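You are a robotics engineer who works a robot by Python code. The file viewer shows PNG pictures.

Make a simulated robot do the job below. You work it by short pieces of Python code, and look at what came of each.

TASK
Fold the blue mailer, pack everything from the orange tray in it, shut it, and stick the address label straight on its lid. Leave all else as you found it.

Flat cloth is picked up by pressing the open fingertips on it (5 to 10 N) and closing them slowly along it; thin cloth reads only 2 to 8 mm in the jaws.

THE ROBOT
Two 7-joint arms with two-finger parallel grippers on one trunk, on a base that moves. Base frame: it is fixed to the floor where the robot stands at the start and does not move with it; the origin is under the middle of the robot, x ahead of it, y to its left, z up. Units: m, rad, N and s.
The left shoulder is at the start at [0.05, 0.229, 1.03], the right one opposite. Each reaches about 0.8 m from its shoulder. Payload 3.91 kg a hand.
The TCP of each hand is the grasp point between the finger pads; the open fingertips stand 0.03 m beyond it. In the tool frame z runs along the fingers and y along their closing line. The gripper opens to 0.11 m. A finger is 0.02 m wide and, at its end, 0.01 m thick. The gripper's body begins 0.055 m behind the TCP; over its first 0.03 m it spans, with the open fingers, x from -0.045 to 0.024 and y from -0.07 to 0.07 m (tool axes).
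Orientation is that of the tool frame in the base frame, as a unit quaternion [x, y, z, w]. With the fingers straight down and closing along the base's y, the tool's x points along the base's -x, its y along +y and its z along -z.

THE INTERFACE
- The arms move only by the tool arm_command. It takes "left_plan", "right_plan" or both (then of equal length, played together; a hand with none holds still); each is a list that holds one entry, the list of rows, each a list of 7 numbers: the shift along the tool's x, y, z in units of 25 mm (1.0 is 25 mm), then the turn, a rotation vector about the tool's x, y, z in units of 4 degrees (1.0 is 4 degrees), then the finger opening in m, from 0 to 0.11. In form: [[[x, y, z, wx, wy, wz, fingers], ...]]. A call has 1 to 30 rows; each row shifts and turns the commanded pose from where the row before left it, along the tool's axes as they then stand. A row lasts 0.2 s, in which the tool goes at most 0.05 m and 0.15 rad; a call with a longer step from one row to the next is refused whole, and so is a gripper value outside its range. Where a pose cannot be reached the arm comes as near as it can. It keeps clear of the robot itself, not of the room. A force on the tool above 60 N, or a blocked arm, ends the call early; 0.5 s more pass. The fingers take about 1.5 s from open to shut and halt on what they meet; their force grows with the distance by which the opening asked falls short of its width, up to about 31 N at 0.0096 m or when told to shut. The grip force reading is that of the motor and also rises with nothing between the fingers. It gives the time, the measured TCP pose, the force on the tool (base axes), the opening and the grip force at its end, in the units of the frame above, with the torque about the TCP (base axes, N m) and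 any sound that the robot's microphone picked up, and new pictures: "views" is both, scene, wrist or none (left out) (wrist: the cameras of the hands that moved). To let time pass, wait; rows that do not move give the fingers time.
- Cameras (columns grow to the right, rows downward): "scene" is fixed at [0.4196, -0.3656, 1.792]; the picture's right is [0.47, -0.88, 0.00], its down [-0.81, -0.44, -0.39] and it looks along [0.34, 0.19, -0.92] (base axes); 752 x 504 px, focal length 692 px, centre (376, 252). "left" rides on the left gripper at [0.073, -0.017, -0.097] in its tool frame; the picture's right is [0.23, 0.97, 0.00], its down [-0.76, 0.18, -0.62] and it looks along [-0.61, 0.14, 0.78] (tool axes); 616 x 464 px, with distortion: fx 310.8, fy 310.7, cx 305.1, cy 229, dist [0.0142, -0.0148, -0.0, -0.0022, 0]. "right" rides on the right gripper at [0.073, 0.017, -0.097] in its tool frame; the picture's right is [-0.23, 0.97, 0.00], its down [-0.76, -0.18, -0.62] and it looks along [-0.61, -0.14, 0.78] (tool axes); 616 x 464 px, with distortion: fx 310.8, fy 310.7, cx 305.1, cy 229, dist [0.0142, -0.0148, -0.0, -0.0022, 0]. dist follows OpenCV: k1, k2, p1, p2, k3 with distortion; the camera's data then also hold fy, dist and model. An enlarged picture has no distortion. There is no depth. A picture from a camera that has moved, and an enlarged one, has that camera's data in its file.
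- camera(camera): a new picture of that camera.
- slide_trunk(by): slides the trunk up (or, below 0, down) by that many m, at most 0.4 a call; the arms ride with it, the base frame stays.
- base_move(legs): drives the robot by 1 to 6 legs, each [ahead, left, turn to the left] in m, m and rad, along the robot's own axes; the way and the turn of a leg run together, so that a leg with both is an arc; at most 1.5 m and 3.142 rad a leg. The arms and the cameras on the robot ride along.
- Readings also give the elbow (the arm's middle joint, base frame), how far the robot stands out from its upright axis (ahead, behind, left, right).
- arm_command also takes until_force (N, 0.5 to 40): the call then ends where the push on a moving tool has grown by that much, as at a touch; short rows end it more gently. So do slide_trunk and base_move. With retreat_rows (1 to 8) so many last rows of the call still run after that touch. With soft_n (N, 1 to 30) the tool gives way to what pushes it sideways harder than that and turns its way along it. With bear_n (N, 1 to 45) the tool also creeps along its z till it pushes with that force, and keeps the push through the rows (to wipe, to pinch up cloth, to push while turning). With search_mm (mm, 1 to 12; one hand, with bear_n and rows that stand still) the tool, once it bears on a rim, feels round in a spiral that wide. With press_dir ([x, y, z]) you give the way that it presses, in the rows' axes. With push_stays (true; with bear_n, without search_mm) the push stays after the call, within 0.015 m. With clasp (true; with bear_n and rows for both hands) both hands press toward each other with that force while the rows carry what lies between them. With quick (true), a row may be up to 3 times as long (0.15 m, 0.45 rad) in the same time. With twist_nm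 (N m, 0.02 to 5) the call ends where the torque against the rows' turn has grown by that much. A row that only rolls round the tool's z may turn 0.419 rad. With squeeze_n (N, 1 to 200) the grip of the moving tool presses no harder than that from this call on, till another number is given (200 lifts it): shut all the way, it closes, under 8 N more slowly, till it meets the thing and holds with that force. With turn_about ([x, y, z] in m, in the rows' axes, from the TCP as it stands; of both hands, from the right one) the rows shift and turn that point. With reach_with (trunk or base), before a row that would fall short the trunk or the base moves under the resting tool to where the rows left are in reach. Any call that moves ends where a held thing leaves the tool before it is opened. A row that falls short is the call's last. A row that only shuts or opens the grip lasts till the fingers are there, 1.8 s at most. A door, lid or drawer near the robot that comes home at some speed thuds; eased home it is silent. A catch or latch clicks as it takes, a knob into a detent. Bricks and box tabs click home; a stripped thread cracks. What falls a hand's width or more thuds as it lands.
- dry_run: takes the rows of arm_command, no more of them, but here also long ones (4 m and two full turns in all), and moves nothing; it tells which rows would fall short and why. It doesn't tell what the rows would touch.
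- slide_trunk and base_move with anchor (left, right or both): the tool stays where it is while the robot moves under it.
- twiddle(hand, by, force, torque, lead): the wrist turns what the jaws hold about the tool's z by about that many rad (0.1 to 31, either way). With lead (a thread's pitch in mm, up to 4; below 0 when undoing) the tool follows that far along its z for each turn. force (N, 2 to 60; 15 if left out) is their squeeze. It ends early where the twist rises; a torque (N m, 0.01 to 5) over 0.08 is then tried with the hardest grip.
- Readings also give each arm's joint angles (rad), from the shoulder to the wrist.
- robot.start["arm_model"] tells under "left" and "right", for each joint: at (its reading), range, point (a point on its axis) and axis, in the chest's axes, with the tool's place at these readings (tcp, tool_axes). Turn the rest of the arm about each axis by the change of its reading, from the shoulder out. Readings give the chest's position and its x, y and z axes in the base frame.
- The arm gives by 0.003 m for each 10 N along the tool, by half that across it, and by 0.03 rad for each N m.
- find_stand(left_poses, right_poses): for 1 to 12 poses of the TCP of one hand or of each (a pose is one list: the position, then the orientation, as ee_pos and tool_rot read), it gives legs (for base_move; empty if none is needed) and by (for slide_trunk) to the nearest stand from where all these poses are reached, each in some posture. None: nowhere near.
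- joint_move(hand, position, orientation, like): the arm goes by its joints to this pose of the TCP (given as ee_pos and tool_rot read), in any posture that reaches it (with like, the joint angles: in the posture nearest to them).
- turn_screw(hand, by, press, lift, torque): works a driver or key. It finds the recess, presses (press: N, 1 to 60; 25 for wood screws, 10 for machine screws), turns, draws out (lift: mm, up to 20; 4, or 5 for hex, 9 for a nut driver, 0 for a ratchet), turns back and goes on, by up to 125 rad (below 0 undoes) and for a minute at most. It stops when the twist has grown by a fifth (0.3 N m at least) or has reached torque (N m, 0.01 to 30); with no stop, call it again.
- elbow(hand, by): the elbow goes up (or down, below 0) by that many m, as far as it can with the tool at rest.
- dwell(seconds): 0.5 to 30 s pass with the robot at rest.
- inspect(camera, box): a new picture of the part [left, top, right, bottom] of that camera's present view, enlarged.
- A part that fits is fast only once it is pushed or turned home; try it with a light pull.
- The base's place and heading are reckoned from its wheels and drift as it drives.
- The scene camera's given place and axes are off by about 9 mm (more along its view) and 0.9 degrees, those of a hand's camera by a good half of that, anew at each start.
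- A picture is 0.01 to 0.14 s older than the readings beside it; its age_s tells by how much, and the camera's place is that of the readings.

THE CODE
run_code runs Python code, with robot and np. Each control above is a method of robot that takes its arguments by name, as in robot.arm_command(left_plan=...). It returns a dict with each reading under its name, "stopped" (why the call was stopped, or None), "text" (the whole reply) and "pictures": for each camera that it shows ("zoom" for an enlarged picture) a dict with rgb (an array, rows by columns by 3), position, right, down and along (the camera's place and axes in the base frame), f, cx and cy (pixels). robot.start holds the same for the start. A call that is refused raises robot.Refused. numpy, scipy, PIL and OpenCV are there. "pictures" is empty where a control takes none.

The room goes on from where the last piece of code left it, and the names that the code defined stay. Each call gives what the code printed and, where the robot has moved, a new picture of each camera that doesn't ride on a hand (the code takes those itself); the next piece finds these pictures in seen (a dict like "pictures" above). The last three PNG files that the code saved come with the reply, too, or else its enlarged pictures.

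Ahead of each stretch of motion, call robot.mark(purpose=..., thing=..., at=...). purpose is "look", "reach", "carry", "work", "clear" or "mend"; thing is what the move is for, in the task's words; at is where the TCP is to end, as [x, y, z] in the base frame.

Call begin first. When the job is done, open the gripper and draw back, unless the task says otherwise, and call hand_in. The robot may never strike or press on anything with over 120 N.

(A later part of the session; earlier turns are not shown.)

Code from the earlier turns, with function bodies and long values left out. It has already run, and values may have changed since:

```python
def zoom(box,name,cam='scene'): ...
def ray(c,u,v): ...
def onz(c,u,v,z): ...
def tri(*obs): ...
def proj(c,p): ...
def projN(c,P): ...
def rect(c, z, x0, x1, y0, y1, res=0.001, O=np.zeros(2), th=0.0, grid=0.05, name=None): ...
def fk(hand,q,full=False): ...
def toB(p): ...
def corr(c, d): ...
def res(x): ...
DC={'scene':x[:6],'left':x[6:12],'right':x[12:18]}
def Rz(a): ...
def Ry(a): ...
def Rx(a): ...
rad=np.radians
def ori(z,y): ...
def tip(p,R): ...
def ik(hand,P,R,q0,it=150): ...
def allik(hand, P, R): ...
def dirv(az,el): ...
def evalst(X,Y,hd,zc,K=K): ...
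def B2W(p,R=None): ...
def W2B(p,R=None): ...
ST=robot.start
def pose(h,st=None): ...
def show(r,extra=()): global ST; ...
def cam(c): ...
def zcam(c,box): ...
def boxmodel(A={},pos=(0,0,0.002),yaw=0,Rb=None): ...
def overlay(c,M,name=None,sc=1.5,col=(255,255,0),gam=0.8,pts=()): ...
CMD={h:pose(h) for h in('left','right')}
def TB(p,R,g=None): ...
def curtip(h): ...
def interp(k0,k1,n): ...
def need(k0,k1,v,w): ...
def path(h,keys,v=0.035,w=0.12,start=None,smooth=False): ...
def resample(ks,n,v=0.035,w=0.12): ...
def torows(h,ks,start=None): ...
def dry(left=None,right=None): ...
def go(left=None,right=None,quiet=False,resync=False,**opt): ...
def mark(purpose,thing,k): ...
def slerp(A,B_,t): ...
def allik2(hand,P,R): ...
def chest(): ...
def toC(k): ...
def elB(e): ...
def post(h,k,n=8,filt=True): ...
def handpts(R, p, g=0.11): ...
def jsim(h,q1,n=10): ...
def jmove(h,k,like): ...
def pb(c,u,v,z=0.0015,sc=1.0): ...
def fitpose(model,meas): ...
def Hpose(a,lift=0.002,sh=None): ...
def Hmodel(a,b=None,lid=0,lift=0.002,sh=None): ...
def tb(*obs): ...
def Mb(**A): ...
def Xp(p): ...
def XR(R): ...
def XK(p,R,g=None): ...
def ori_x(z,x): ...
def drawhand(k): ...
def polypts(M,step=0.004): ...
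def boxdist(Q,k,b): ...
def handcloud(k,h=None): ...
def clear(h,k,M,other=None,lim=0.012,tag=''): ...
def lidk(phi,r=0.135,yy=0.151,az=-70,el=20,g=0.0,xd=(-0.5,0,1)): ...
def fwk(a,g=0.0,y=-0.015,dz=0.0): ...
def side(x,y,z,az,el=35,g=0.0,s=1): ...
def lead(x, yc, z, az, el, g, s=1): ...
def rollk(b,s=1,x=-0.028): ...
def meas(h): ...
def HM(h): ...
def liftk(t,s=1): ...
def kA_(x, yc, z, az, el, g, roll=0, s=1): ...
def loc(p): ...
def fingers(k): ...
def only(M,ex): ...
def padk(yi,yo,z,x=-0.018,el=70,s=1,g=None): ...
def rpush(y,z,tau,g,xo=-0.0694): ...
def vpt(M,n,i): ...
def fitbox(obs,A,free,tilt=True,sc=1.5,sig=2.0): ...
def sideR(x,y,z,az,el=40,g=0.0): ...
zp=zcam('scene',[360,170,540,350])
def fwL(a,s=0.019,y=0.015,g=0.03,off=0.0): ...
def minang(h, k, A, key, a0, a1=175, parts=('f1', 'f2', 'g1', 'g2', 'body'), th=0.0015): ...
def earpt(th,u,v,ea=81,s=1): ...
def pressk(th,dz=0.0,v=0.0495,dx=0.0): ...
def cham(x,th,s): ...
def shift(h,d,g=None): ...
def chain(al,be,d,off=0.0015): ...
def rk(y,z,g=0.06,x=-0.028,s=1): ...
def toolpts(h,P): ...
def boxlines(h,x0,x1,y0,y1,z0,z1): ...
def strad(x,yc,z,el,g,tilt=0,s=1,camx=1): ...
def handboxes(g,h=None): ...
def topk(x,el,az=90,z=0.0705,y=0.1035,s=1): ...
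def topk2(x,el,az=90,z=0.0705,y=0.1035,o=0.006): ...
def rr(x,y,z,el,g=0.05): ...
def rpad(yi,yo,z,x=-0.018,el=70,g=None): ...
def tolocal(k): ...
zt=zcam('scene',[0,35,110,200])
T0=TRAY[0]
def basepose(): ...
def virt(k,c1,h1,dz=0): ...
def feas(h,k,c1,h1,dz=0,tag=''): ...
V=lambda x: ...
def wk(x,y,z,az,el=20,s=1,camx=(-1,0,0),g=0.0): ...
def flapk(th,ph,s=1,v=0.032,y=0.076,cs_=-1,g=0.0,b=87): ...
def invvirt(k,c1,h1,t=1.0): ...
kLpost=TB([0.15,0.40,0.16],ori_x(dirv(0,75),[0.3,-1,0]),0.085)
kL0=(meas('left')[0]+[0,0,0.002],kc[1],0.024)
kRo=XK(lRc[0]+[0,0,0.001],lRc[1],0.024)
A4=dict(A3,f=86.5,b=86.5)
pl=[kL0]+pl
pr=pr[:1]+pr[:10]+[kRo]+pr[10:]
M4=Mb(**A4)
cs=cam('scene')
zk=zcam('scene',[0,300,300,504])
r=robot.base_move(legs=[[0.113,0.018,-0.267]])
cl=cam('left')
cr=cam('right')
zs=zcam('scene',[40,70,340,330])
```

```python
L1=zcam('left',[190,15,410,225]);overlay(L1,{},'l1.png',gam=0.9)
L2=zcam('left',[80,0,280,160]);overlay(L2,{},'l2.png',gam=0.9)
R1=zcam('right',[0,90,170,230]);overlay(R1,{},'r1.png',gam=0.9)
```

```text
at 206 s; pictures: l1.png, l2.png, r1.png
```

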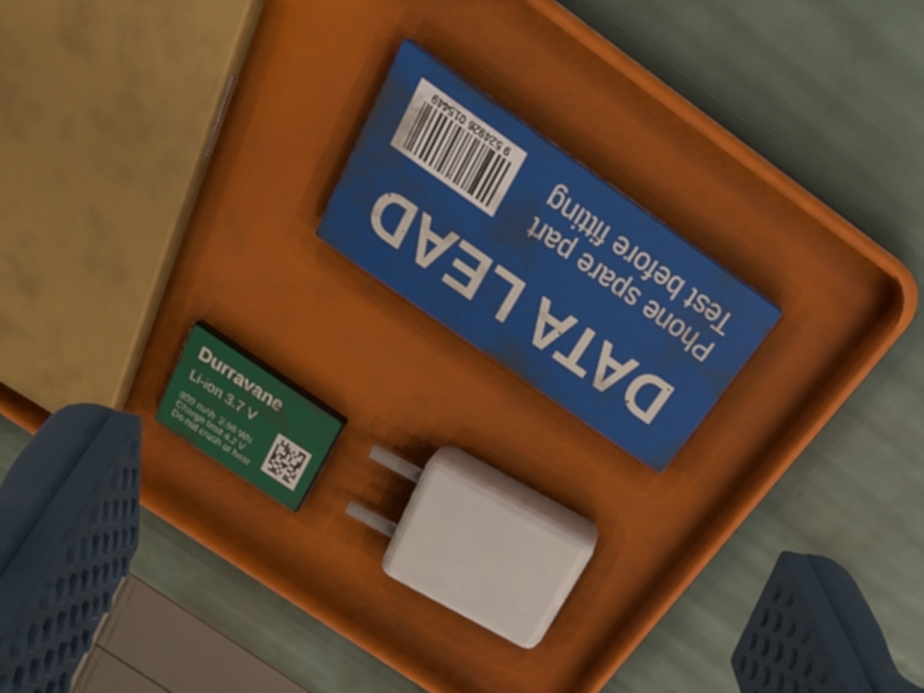

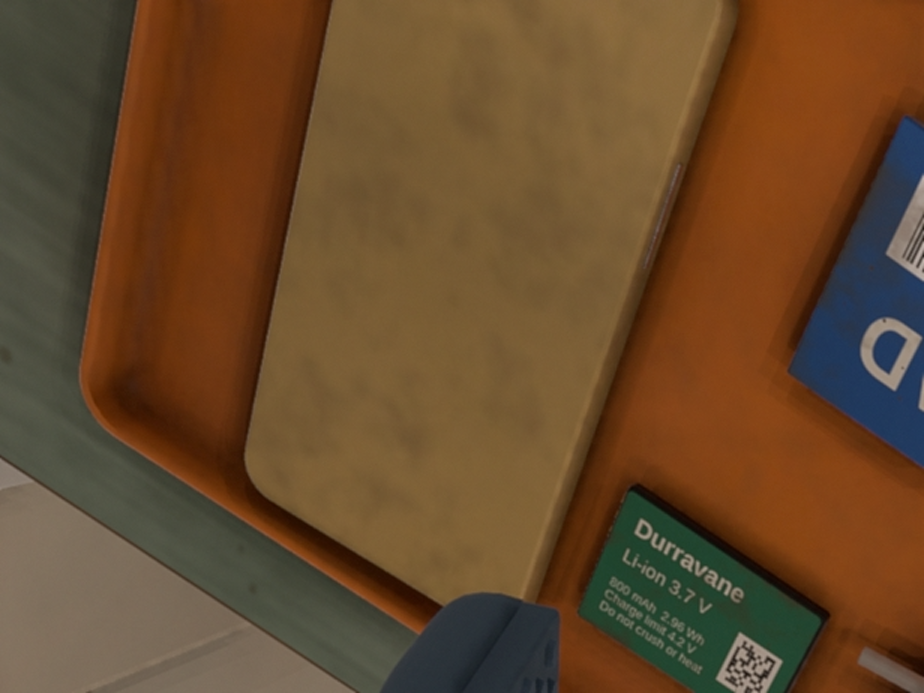

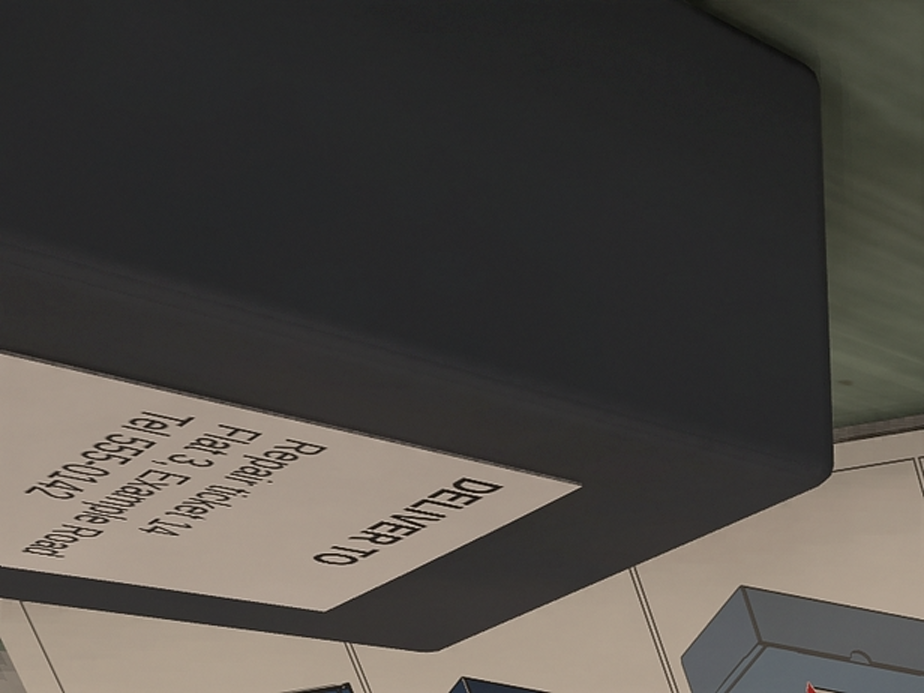

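```python
for z in(0.014,):
    print('lead',[pb(L1,u,v,z,1.5).round(4) for u,v in((404,41),(317,234),(659,471),(780,315))])
print('tri lead',tb((zt,92,373,1.5),(L1,317,234,1.5)),tb((T0,417,247,1.5),(L1,659,471,1.5)),tb((T0,299,313,1.5),(L1,780,315,1.5)))
print('batt',[pb(L1,u,v,0.0095,1.5).round(4) for u,v in((194,325),(155,418),(295,511),(343,423))])
print('tri batt',[tb((T0,a,b,1.5),(L1,u,v,1.5)) for (a,b),(u,v) in(((457,502),(194,325)),((513,467),(155,418)),((531,364),(295,511)),((472,400),(343,423)))])
print('chg',[tb((T0,a,b,1.5),(L1,u,v,1.5)) for (a,b),(u,v) in(((492,361),(432,464)),((570,303),(383,568)),((583,178),(532,649)),((497,230),(594,548)))])
print('pins',tb((T0,487,383,1.5),(L1,372,453,1.5)),tb((T0,524,356,1.5),(L1,348,508,1.5)))
for z in(0.013,): print('phone far',[pb(L2,u,v,z,1.5).round(4) for u,v in((332,0),(246,450))],'near',[pb(L2,u,v,z,1.5).round(4) for u,v in((716,25),(524,590))],'left end',[pb(L2,u,v,z,1.5).round(4) for u,v in((270,503),(435,610))])
print('tray far rim',[pb(L2,u,v,0.014,1.5).round(4) for u,v in((140,0),(88,370))],'right rim',[pb(L1,u,v,0.014,1.5).round(4) for u,v in((600,42),(880,262))])
print('label',tb((zp,350,235,1),(R1,581,486,1.5)),tb((zp,499,256,1),(R1,326,612,1.5)))
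```

```text
lead [array([0.2202, 0.3615, 0.014 ]), array([0.2204, 0.4092, 0.014 ]), array([0.1139, 0.4105, 0.014 ]), array([0.1126, 0.3631, 0.014 ])]
tri lead (array([0.2201, 0.4126, 0.0079]), 0.0025) (array([0.1123, 0.4129, 0.0101]), 0.0016) (array([0.1111, 0.3646, 0.0099]), 0.0013)
batt [array([0.2421, 0.4503, 0.0095]), array([0.2427, 0.4816, 0.0095]), array([0.1945, 0.4824, 0.0095]), array([0.1937, 0.4504, 0.0095])]
tri batt [(array([0.2417, 0.4511, 0.0091]), 0.0008), (array([0.242 , 0.4818, 0.0101]), 0.0006), (array([0.194 , 0.4834, 0.0091]), 0.0009), (array([0.193 , 0.4517, 0.0089]), 0.0013)]
chg [(array([0.1652, 0.4422, 0.0205]), 0.0009), (array([0.1615, 0.4781, 0.0209]), 0.0021), (array([0.1129, 0.4736, 0.0206]), 0.0014), (array([0.1154, 0.438 , 0.0184]), 0.0014)]
pins (array([0.1818, 0.4514, 0.0144]), 0.0004) (array([0.1803, 0.4699, 0.0145]), 0.0005)
phone far [array([0.3232, 0.4   , 0.013 ]), array([0.3208, 0.4903, 0.013 ])] near [array([0.2565, 0.3665, 0.013 ]), array([0.2541, 0.4822, 0.013 ])] left end [array([0.313 , 0.4985, 0.013 ]), array([0.2711, 0.499 , 0.013 ])]
tray far rim [array([0.3579, 0.4196, 0.014 ]), array([0.3575, 0.4941, 0.014 ])] right rim [array([0.1811, 0.3391, 0.014 ]), array([0.1011, 0.342 , 0.014 ])]
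label (array([ 0.0231, -0.2997,  0.0737]), 0.0039) (array([ 0.0199, -0.3756,  0.0747]), 0.0044)
at 206 s; pictures: none, as the robot has not moved
```

```python
Rph=ori_x([0,0,-1],Rz(rad(1.3))@np.array([0,-1,0]))
kp=TB([0.2885,0.430,0.035],Rph,0.081)
pl=path('left',[TB([0.275,0.428,0.085],Rph,0.081),kp],smooth=True)
dry(left=pl+[TB([0.2885,0.430,0.0],Rph,0.081)])
mark('reach','phone',TB([0.2885,0.430,0.005],Rph,0.081))
r=go(left=pl)
cl=cam('left')
def rectpoly(c,l,w,yaw,z): return np.array([np.r_[np.array(c)+(Rz(rad(yaw))@np.array([a*l/2,b*w/2,0]))[:2],z] for a,b in((1,1),(1,-1),(-1,-1),(-1,1))])
IT=dict(phone=rectpoly((0.2885,0.430),0.0675,0.14,1.3,0.013),lead=rectpoly((0.1668,0.386),0.107,0.0475,-0.8,0.014),batt=rectpoly((0.218,0.4662),0.048,0.0315,-0.5,0.0095),chg=rectpoly((0.139,0.458),0.05,0.036,5,0.021))
overlay(cl,IT,'l.png',gam=0.9)
```

```text
dry: every row is in reach
t 208.0 stopped: None
  left tipB [0.2881 0.4291 0.0345] z [-0. -0. -1.] y [-1.   -0.02  0.  ] F_B [ 0.1 -0.4  0.2] T_B [-0.01  0.01  0.  ] w 0.0812 gf 0.0
  right tipB [ 0.0324 -0.145   0.1193] z [ 0.59 -0.25 -0.77] y [ 0.37  0.93 -0.01] F_B [-0.3 -0.2 -0.1] T_B [ 0.    0.06 -0.03] w 0.01 gf 0.0
  | left joints allow a turn about the tool's z of: [1.745, -4.363]
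at 208 s; pictures: scene, l.png
```

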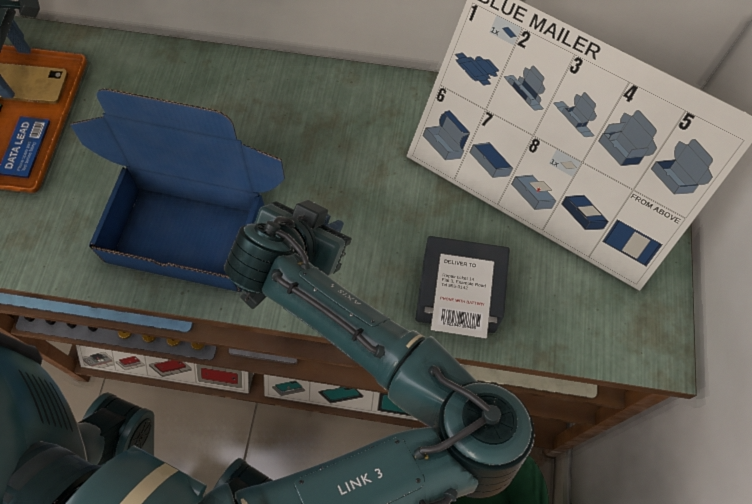

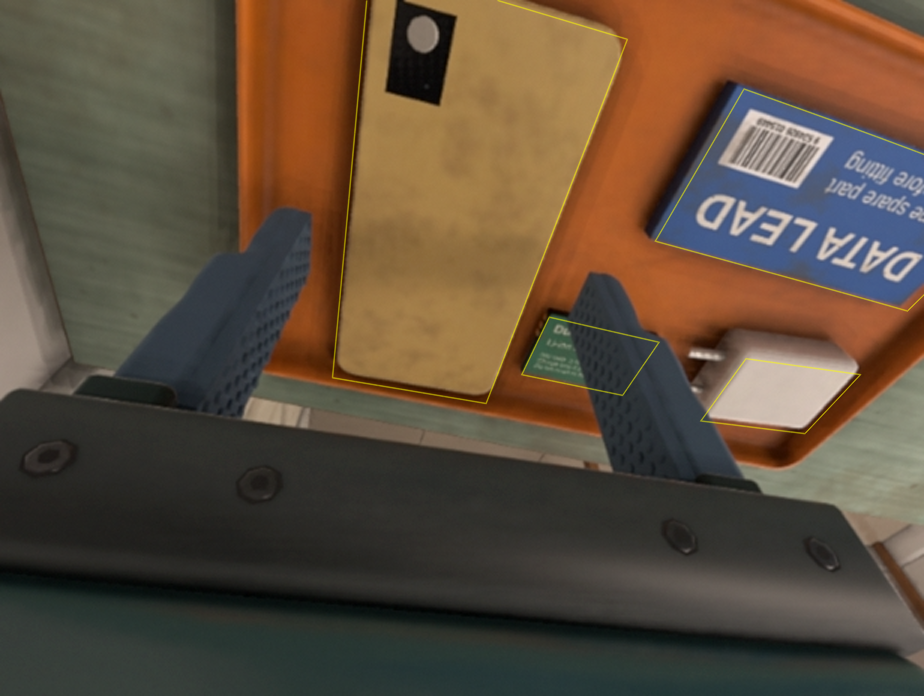

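```python
r=go(left=[TB([0.2885,0.430,0.014],Rph,0.081)],quiet=True)
r=go(left=path('left',[TB([0.2885,0.430,-0.001],Rph,0.081)],v=0.003),until_force=3)
zf=meas('left')[0][2];print('floor',zf)
k0=curtip('left');k=(k0[0]+[0,0,0.0008],k0[1],0.0)
r=go(left=[k],squeeze_n=24)
cl=cam('left');overlay(cl,IT,'l.png',gam=0.9)
```

```text
t 210.5 stopped: stopped in row 5 (left hand): the force on the tool changed by as much as was asked; the commanded pose now lies on the row's line, as far along as the tool got
  left tipB [0.2885 0.4294 0.0028] z [-0. -0. -1.] y [-1.   -0.02  0.  ] F_B [-0.4  0.4  0.1] T_B [-0.05  0.02  0.03] w 0.0812 gf 0.0
  right tipB [ 0.0323 -0.1449  0.1193] z [ 0.59 -0.25 -0.77] y [ 0.37  0.93 -0.01] F_B [-0.2  0.3 -0.3] T_B [-0.   -0.01  0.  ] w 0.01 gf 0.0
  | left joints allow a turn about the tool's z of: [1.745, -4.363]
  | stopped in row 5 (left hand): the force on the tool changed by as much as was asked; the commanded pose now lies on the row's line, as far along as the tool got
floor 0.0027512309423687875
t 211.4 stopped: None
  left tipB [0.2886 0.4291 0.0026] z [-0.  0. -1.] y [-1.   -0.02  0.  ] F_B [0.1 0.3 0.8] T_B [-0.06 -0.03  0.03] w 0.0677 gf 21.3
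  right tipB [ 0.0323 -0.1449  0.1194] z [ 0.59 -0.25 -0.77] y [ 0.37  0.93 -0.01] F_B [ 0.5 -0.8  0.6] T_B [-0.   -0.03  0.  ] w 0.01 gf 0.1
  | left joints allow a turn about the tool's z of: [1.745, -4.363]
at 211 s; pictures: scene, l.png
```

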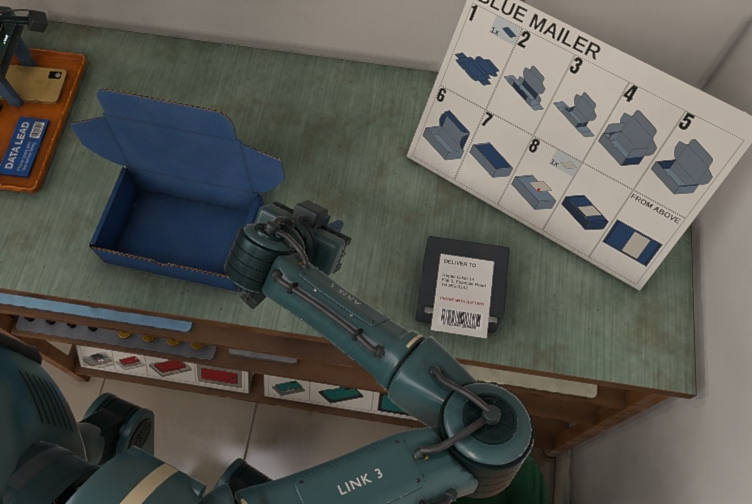

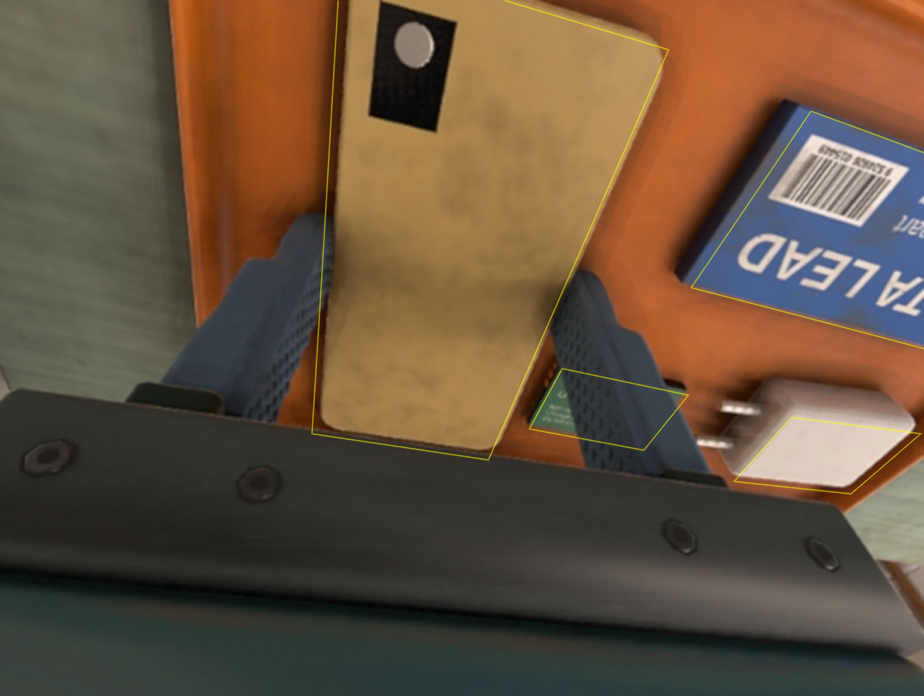

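```python
BP=dict(pos=(0.0435,0.093,0.0015),yaw=-6.3);M4=Mb(**A4)
Vb=ori_x([0,0,-1],[0,-1,0]);kab=XK([-0.004,0.0,0.083],Vb,0.0)
k0=curtip('left')
K=[(k0[0]+[0,0,0.06],k0[1],0.0),TB([0.17,0.42,0.10],slerp(k0[1],kab[1],0.3),0.0),TB([0.04,0.385,0.10],slerp(k0[1],kab[1],0.8),0.0),XK([-0.014,0.12,0.097],Vb,0.0),XK([-0.008,0.02,0.093],Vb,0.0),kab]
pl=path('left',K,smooth=True,v=0.035)
for k in pl: clear('left',(k[0],k[1],0.068),M4,meas('right'),0.02,'%s'%loc(k[0]).round(3))
dry(left=pl+[XK([0.003,0,0.0],Vb,0.0)])
```

```text
[0.205 0.361 0.038] bench 38 | 
[0.187 0.357 0.065] bench 65 | 
[0.157 0.352 0.079] bench 80 | 
[0.124 0.345 0.088] bench 89 | 
[0.092 0.337 0.095] bench 96 | 
[0.06  0.326 0.099] bench 100 | 
[0.028 0.315 0.1  ] bench 101 | 
[-0.001  0.297  0.1  ] bench 101 | 
[-0.02   0.269  0.1  ] bench 101 | 
[-0.026  0.236  0.099] bench 100 | 
[-0.024  0.202  0.098] bench 99 | 
[-0.02   0.168  0.098] bench 99 | 
[-0.016  0.134  0.097] bench 98 | 
[-0.013  0.1    0.096] bench 97 | 
[-0.011  0.066  0.095] bench 96 | 
[-0.008  0.032  0.092] bench 93 | 
[-0.004  0.     0.083] bench 84 | 
dry: every row is in reach
at 211 s; pictures: scene
```

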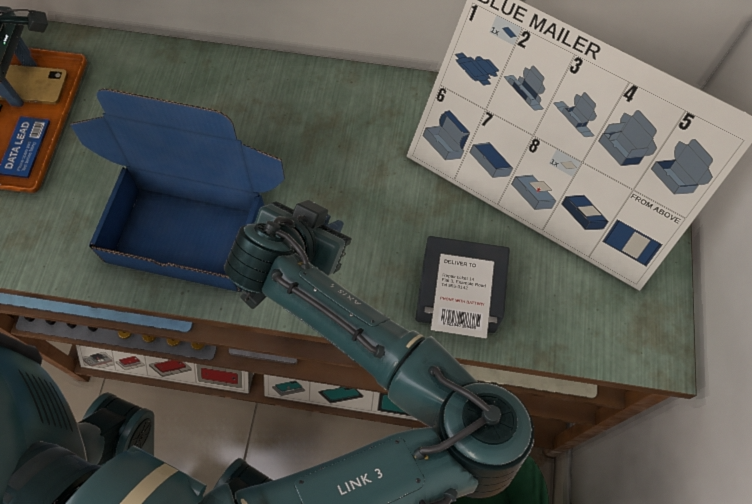

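```python
pl=[(k0[0]+[0,0,0.012],k0[1],0.0)]+pl
mark('carry','phone',XK([0.003,0,0.003],Vb,0.0))
r=go(left=pl)
cl=cam('left');overlay(cl,M4,'l.png',gam=0.7)
zs=zcam('scene',[40,70,340,330]);overlay(zs,{},'s.png',sc=1.5)
```

```text
t 215.6 stopped: None
  left tipB [0.0381 0.0937 0.0818] z [ 0.  0. -1.] y [-0.99  0.1  -0.  ] F_B [ 0.3 -0.4 -1.5] T_B [0.   0.01 0.03] w 0.0677 gf 21.3
  right tipB [ 0.0324 -0.1446  0.1194] z [ 0.59 -0.25 -0.77] y [ 0.37  0.93 -0.01] F_B [0.3 0.1 0.2] T_B [ 0.02  0.   -0.01] w 0.01 gf 0.0
  | left joints allow a turn about the tool's z of: [2.967, -2.967]
at 216 s; pictures: scene, l.png, s.png
```

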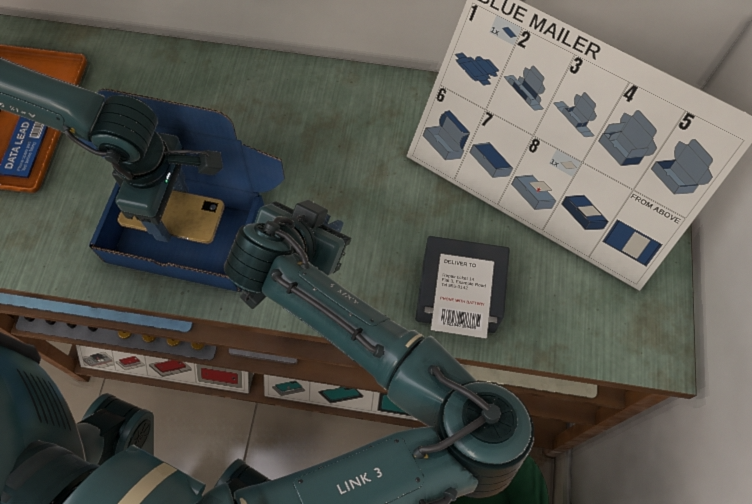

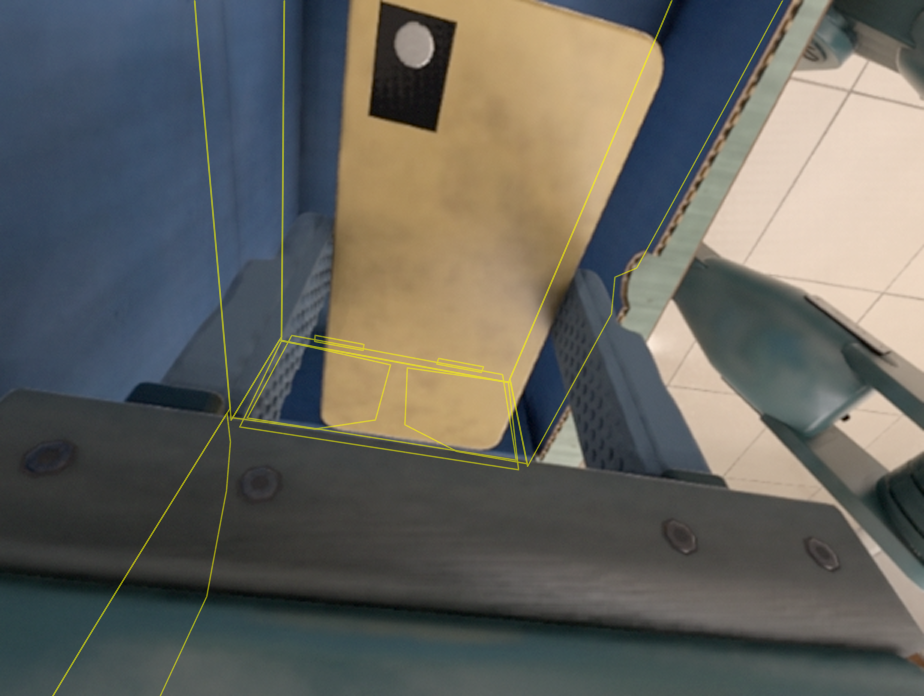

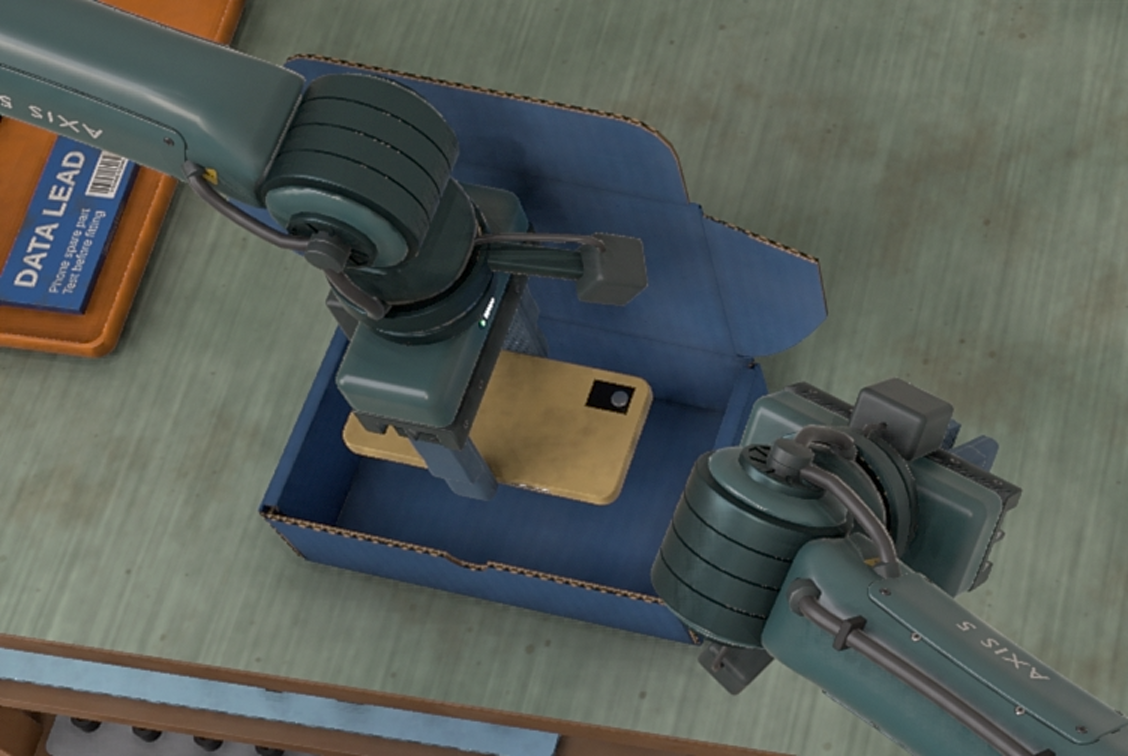

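```python
BP=dict(pos=(0.0375,0.092,0.0015),yaw=-6.3);M4=Mb(**A4)
r=go(left=path('left',[XK([0.002,0,0.013],Vb,0.0)],v=0.02),quiet=True)
r=go(left=path('left',[XK([0.002,0,-0.003],Vb,0.0)],v=0.003),until_force=4)
print(loc(meas('left')[0]))
cl=cam('left');overlay(cl,M4,'l.png',gam=0.7)
```

```text
lag left [-0.0013  0.0001 -0.002 ] 0.007
t 218.4 stopped: stopped in row 5 (left hand): the force on the tool changed by as much as was asked; the commanded pose now lies on the row's line, as far along as the tool got
  left tipB [0.0385 0.0923 0.0032] z [ 0.  0. -1.] y [-0.99  0.1  -0.  ] F_B [ 0.2 -0.1 -2.6] T_B [-0.02 -0.02  0.  ] w 0.0677 gf 20.9
  right tipB [ 0.0323 -0.1449  0.1193] z [ 0.59 -0.25 -0.77] y [ 0.37  0.93 -0.01] F_B [-0.7 -0.5 -0.4] T_B [-0.02  0.02  0.  ] w 0.01 gf 0.1
  | left joints allow a turn about the tool's z of: [2.967, -2.967]
  | stopped in row 5 (left hand): the force on the tool changed by as much as was asked; the commanded pose now lies on the row's line, as far along as the tool got
[0.0009 0.0004 0.0032]
at 218 s; pictures: scene, l.png
```

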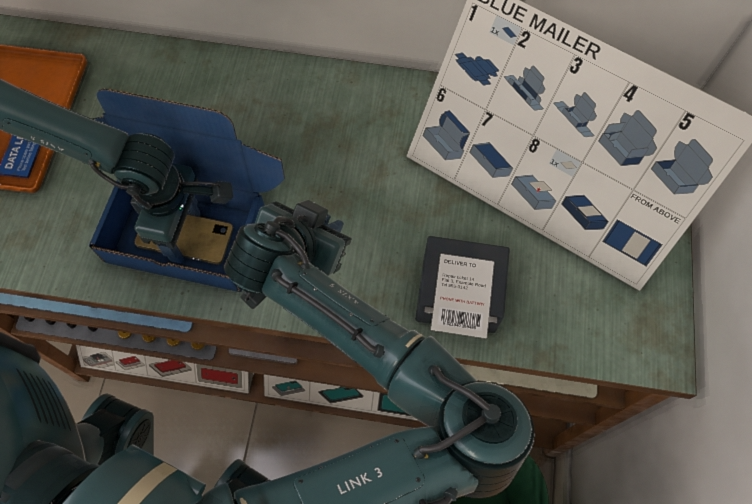

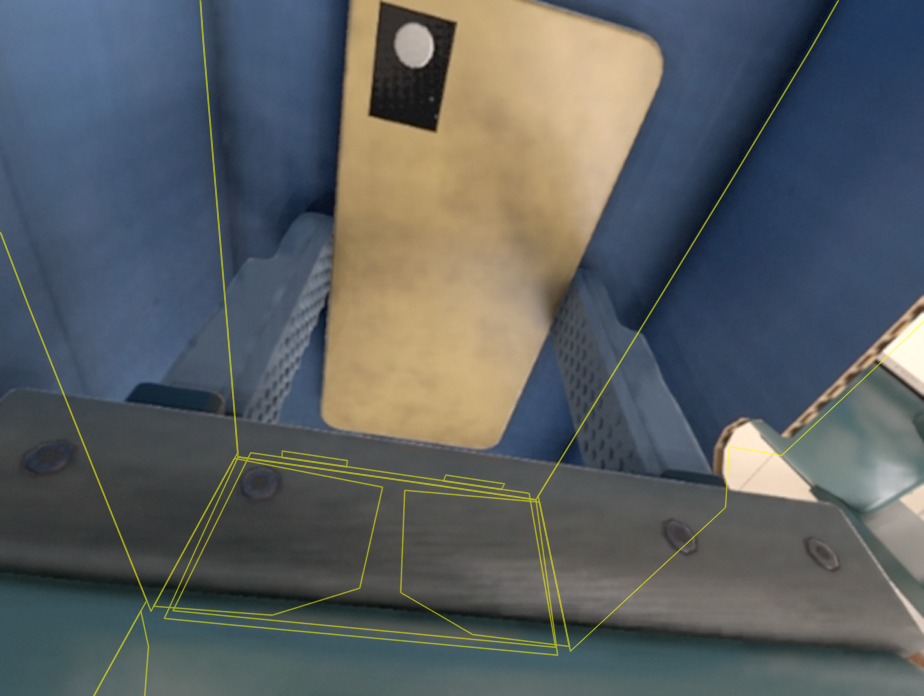

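```python
CMD['left']=pose('left');k0=curtip('left')
ko=(k0[0]+[0,0,0.0005],k0[1],0.078)
Vr=lambda yaw:ori_x([0,0,-1],Rz(rad(yaw))@np.array([-1,0,0]))
kl=TB([0.1668,0.3868,0.035],Vr(-0.8),0.055)
K=[XK([-0.004,0,0.095],Vb,0.078),(Xp([-0.025,0.12,0.105]),slerp(ko[1],kl[1],0.3),0.07),TB([0.03,0.36,0.10],slerp(ko[1],kl[1],0.75),0.06),TB([0.16,0.387,0.075],kl[1],0.055),kl]
pl=[ko,ko,ko]+path('left',K,start=ko,smooth=True,v=0.04,w=0.14)
for k in pl[3:]: clear('left',k,M4,meas('right'),0.012,'%s'%loc(k[0]).round(3))
dry(left=pl+[TB([0.1668,0.3868,0.005],Vr(-0.8),0.055)])
```

```text
[-0.001  0.     0.042] bench 43 | 
[-0.005  0.01   0.079] bench 80 | 
[-0.011  0.042  0.097] bench 98 | 
[-0.018  0.079  0.101] bench 102 | 
[-0.023  0.113  0.103] bench 104 | 
[-0.026  0.146  0.103] bench 104 | 
[-0.03   0.177  0.103] bench 104 | 
[-0.031  0.206  0.102] bench 103 | 
[-0.028  0.234  0.1  ] bench 101 | 
[-0.015  0.259  0.096] bench 97 | 
[0.011 0.28  0.091] bench 92 | 
[0.047 0.293 0.083] bench 84 | 
[0.081 0.304 0.069] bench 70 | 
[0.096 0.307 0.035] bench 36 | 
dry: every row is in reach
at 218 s; pictures: scene
```

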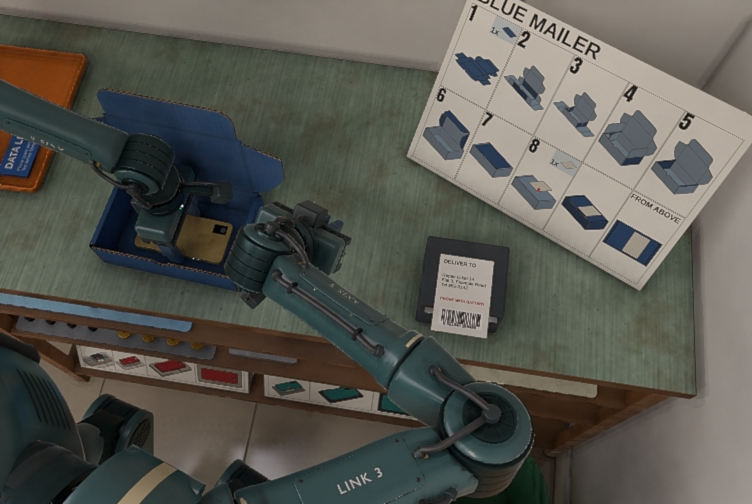

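```python
mark('clear','phone',K[0])
r=go(left=pl[:5],quiet=True)
mark('reach','data lead',TB([0.1668,0.3868,0.0055],Vr(-0.8),0.055))
r=go(left=pl[5:])
IT.pop('phone');IT['lead'][:,2]=0.0128;IT['batt'][:,2]=0.008
cl=cam('left');overlay(cl,IT,'l.png',gam=0.9)
zs=zcam('scene',[0,70,300,300]);overlay(zs,IT,'s.png',sc=1.5)
```

```text
t 223.1 stopped: None
  left tipB [0.1685 0.3869 0.0342] z [ 0.  0. -1.] y [0.02 1.   0.  ] F_B [ 0.  -0.5 -0.4] T_B [ 0.    0.   -0.02] w 0.0556 gf 0.1
  right tipB [ 0.0323 -0.145   0.1195] z [ 0.59 -0.25 -0.77] y [ 0.37  0.93 -0.01] F_B [ 0.6 -0.  -0.2] T_B [ 0.01 -0.    0.  ] w 0.01 gf 0.1
  | left joints allow a turn about the tool's z of: [0.524, -5.236]
at 223 s; pictures: scene, l.png, s.png
```

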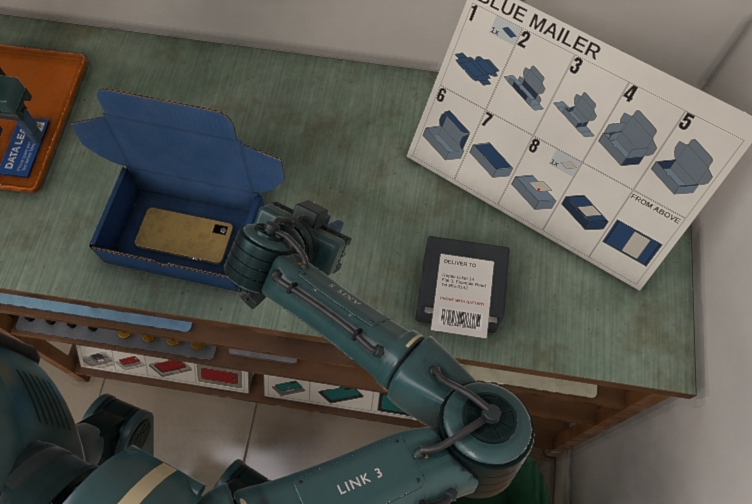

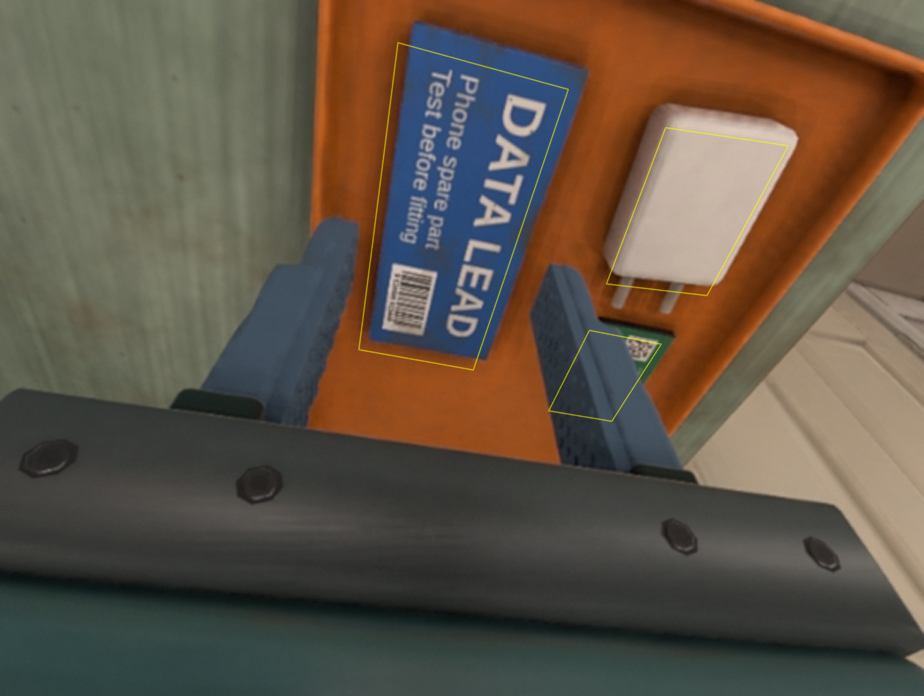

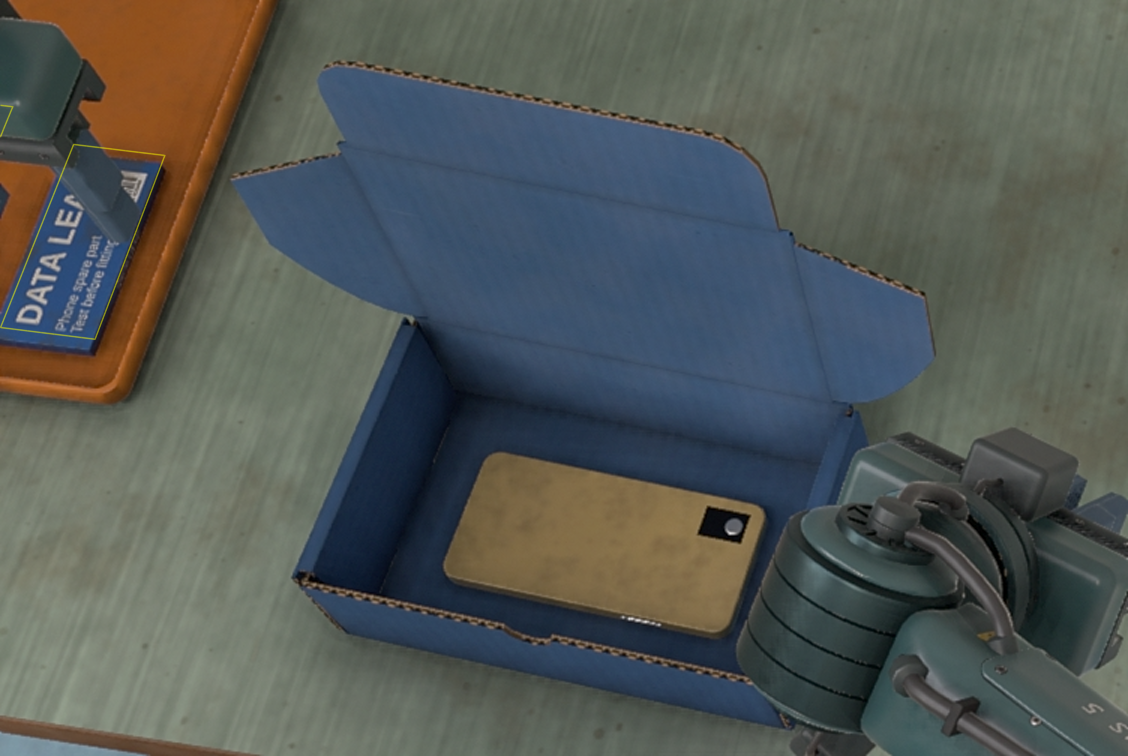

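```python
L3=zcam('left',[230,10,550,290]);overlay(L3,{},'l.png',gam=0.9)
print('lead',[pb(cl,u,v,0.0128,1.5).round(4) for u,v in((414,26),(587,73),(485,359),(370,340))])
k=meas('left')
for s in(1,-1):
  for xx in(0.01,-0.01):
    p=k[0]+s*k[1][:,1]*k[2]/2+xx*k[1][:,0];print(s,xx,((proj(L3,B2W(p))+.5)*1.5-.5).round(0))
```

```text
lead [array([0.1085, 0.3667, 0.0128]), array([0.1089, 0.4142, 0.0128]), array([0.2139, 0.4125, 0.0128]), array([0.2142, 0.3656, 0.0128])]
1 0.01 [386. 424.]
1 -0.01 [352. 510.]
-1 0.01 [ 83. 359.]
-1 -0.01 [ 73. 454.]
at 223 s; pictures: l.png
```

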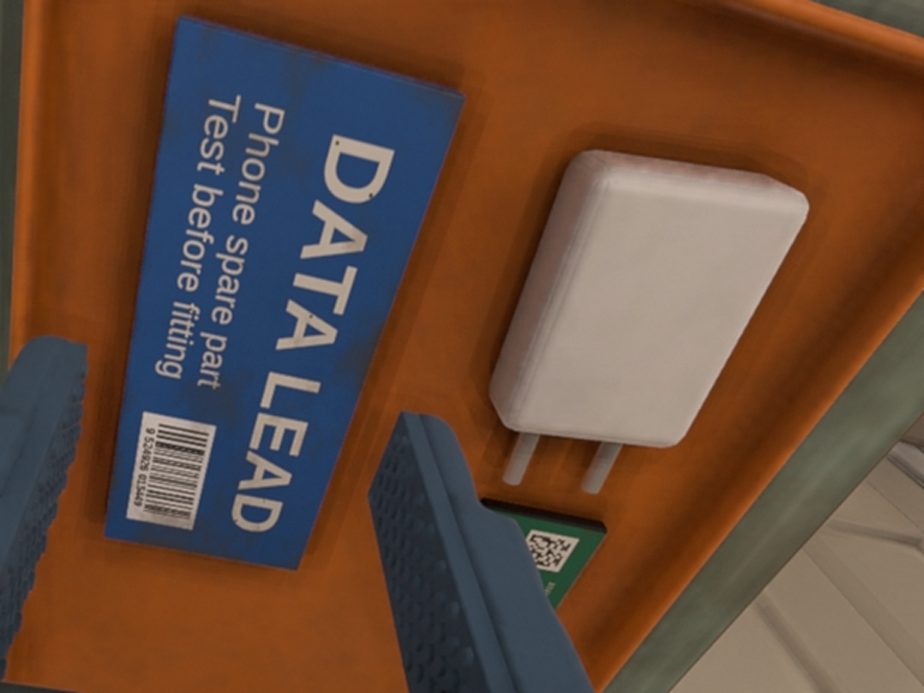

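```python
DC['left']=DC['left']+np.array([-0.0016,0.0025,0,0,0,0])
L3=zcam('left',[230,10,550,290])
print('chg',[pb(L3,u,v,0.0225,1.5).round(4) for u,v in((603,172),(808,200),(676,447),(512,428))],'batt',[pb(L3,u,v,0.008,1.5).round(4) for u,v in((484,506),(606,532))],'lead',[pb(L3,u,v,0.0128,1.5).round(4) for u,v in((178,20),(463,100),(298,569),(105,537))])
kg=TB([0.1648,0.3884,0.0062],Vr(-0.8),0.056)
r=go(left=[TB([0.1648,0.3884,0.02],Vr(-0.8),0.056),TB([0.1648,0.3884,0.01],Vr(-0.8),0.056),kg],quiet=True)
print(meas('left')[0],r['left_force'])
r=go(left=[(kg[0],kg[1],0.0)],squeeze_n=12)
cl=cam('left');overlay(cl,{},'l.png',gam=0.9)
```

```text
chg [array([0.1152, 0.4376, 0.0225]), array([0.1118, 0.4734, 0.0225]), array([0.1602, 0.4785, 0.0225]), array([0.1634, 0.4433, 0.0225])] batt [array([0.1921, 0.4531, 0.008 ]), array([0.193, 0.486, 0.008])] lead [array([0.1105, 0.3652, 0.0128]), array([0.1113, 0.4137, 0.0128]), array([0.2176, 0.4127, 0.0128]), array([0.2179, 0.3641, 0.0128])]
  lag left [ 0.003   0.0003 -0.0021] 0.003
[0.1679 0.3887 0.0041] [-0.2, 0.6, 0.6]
t 225.0 stopped: None
  left tipB [0.1679 0.3887 0.0042] z [ 0. -0. -1.] y [ 0.02  1.   -0.  ] F_B [-0.3  0.3  1. ] T_B [ 0.02 -0.04  0.03] w 0.0489 gf 10.5
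  right tipB [ 0.0323 -0.1449  0.1194] z [ 0.59 -0.25 -0.77] y [ 0.37  0.93 -0.01] F_B [-0.5  0.1  0.3] T_B [-0.04  0.01 -0.02] w 0.01 gf 0.1
  | left joints allow a turn about the tool's z of: [0.524, -5.236]
  lag left [ 0.0031  0.0004 -0.002 ] 0.003
at 225 s; pictures: scene, l.png
```

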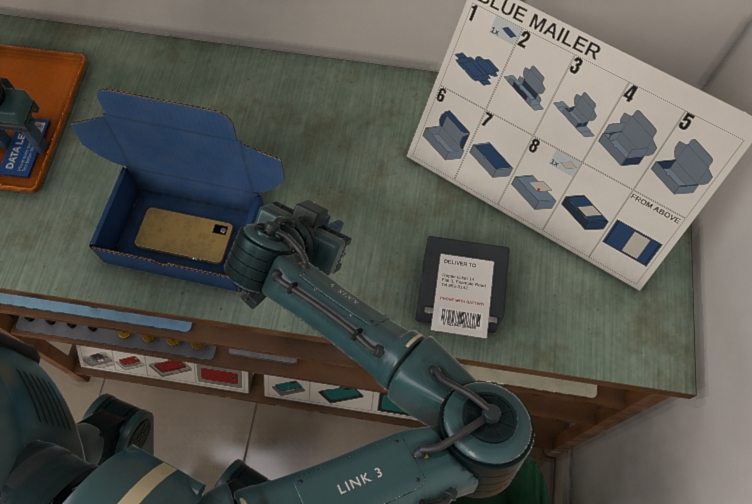

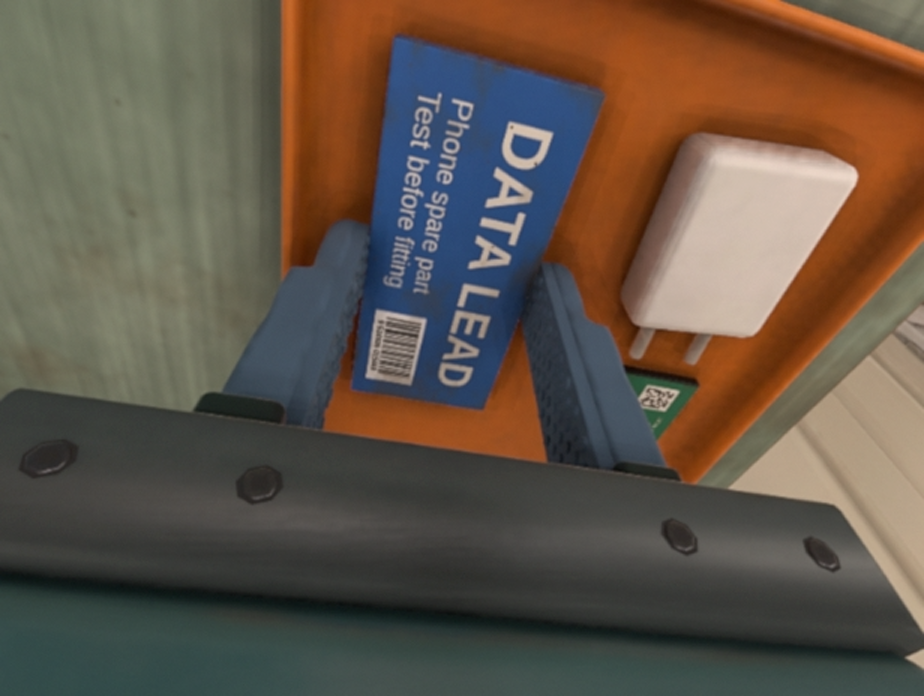

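```python
CMD['left']=pose('left');k0=curtip('left');Vq=ori_x([0,0,-1],[-1,0,0])
def carrykeys(k0,x,y,z=0.083,xo=-0.018):
    ka=XK([x,y,z],Vq,0.0)
    return [(k0[0]+[0,0,0.06],k0[1],0.0),TB([0.045,max(0.36,k0[0][1]-0.05),0.10],slerp(k0[1],ka[1],0.6),0.0),XK([xo,0.16,0.097],Vq,0.0),XK([x-0.008,y+0.03,0.094],Vq,0.0),ka]
K=carrykeys(k0,0.006,-0.042)
pl=[(k0[0]+[0,0,0.01],k0[1],0.0)]+path('left',K,smooth=True,v=0.038)
for k in pl[8:]+[XK([0.007,-0.042,z],Vq,0.0) for z in(0.06,0.035,0.012)]: clear('left',(k[0],k[1],0.055),M4,meas('right'),0.025,'%s'%loc(k[0]).round(3))
dry(left=pl+[XK([0.007,-0.042,0.008],Vq,0.0)])
```

```text
[-0.016  0.139  0.097] bench 98 | 
[-0.013  0.102  0.096] bench 97 | 
[-0.009  0.065  0.095] bench 96 | 
[-0.006  0.029  0.094] bench 95 | 
[-0.001 -0.007  0.092] bench 93 | 
[ 0.006 -0.042  0.083] bench 84 | 
[ 0.007 -0.042  0.06 ] bench 61 | f2-iR 22, g2-iR 23, bump-lid 24
[ 0.007 -0.042  0.035] bench 36 | f2-iR 21, g2-efR 21, g2-ebR 20, g2-oR 22, g2-iR 16, bump-lid 23
[ 0.007 -0.042  0.012] bench 13 | f1-floor 10, f2-floor 10, f2-iR 21, g2-efR 20, g2-ebR 19, g2-oR 22, g2-iR 15, bump-lid 21
dry: every row is in reach
at 225 s; pictures: scene
```

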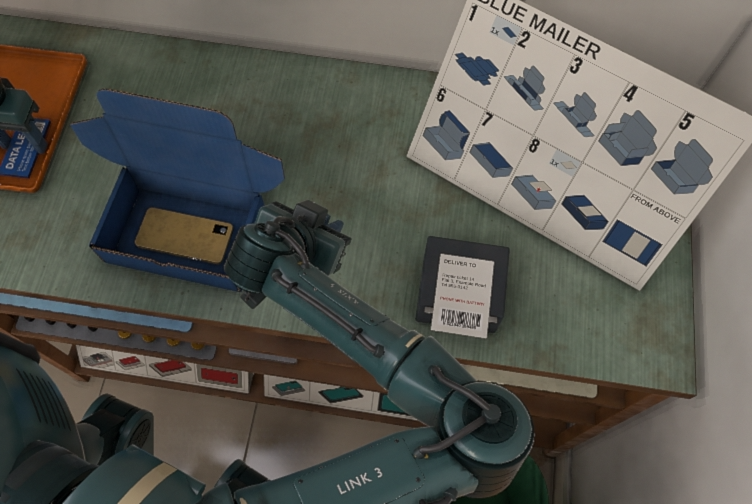

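```python
mark('carry','data lead',XK([0.007,-0.042,0.013],Vq,0.0))
r=go(left=pl)
print(loc(meas('left')[0]))
cl=cam('left');overlay(cl,M4,'l.png',gam=0.7)
```

```text
t 228.4 stopped: None
  left tipB [0.0371 0.0492 0.0846] z [-0. -0. -1.] y [ 0.11  0.99 -0.  ] F_B [0.4 0.8 0.4] T_B [-0.02  0.01 -0.01] w 0.0489 gf 11.2
  right tipB [ 0.0324 -0.1446  0.1194] z [ 0.59 -0.25 -0.77] y [ 0.37  0.93 -0.01] F_B [-0.2  0.2  0.3] T_B [ 0.01 -0.    0.04] w 0.01 gf 0.2
  | left joints allow a turn about the tool's z of: [1.396, -4.538]
  lag left [-0.0017 -0.0002  0.0016] 0.004
[ 0.0043 -0.0425  0.0846]
at 228 s; pictures: scene, l.png
```

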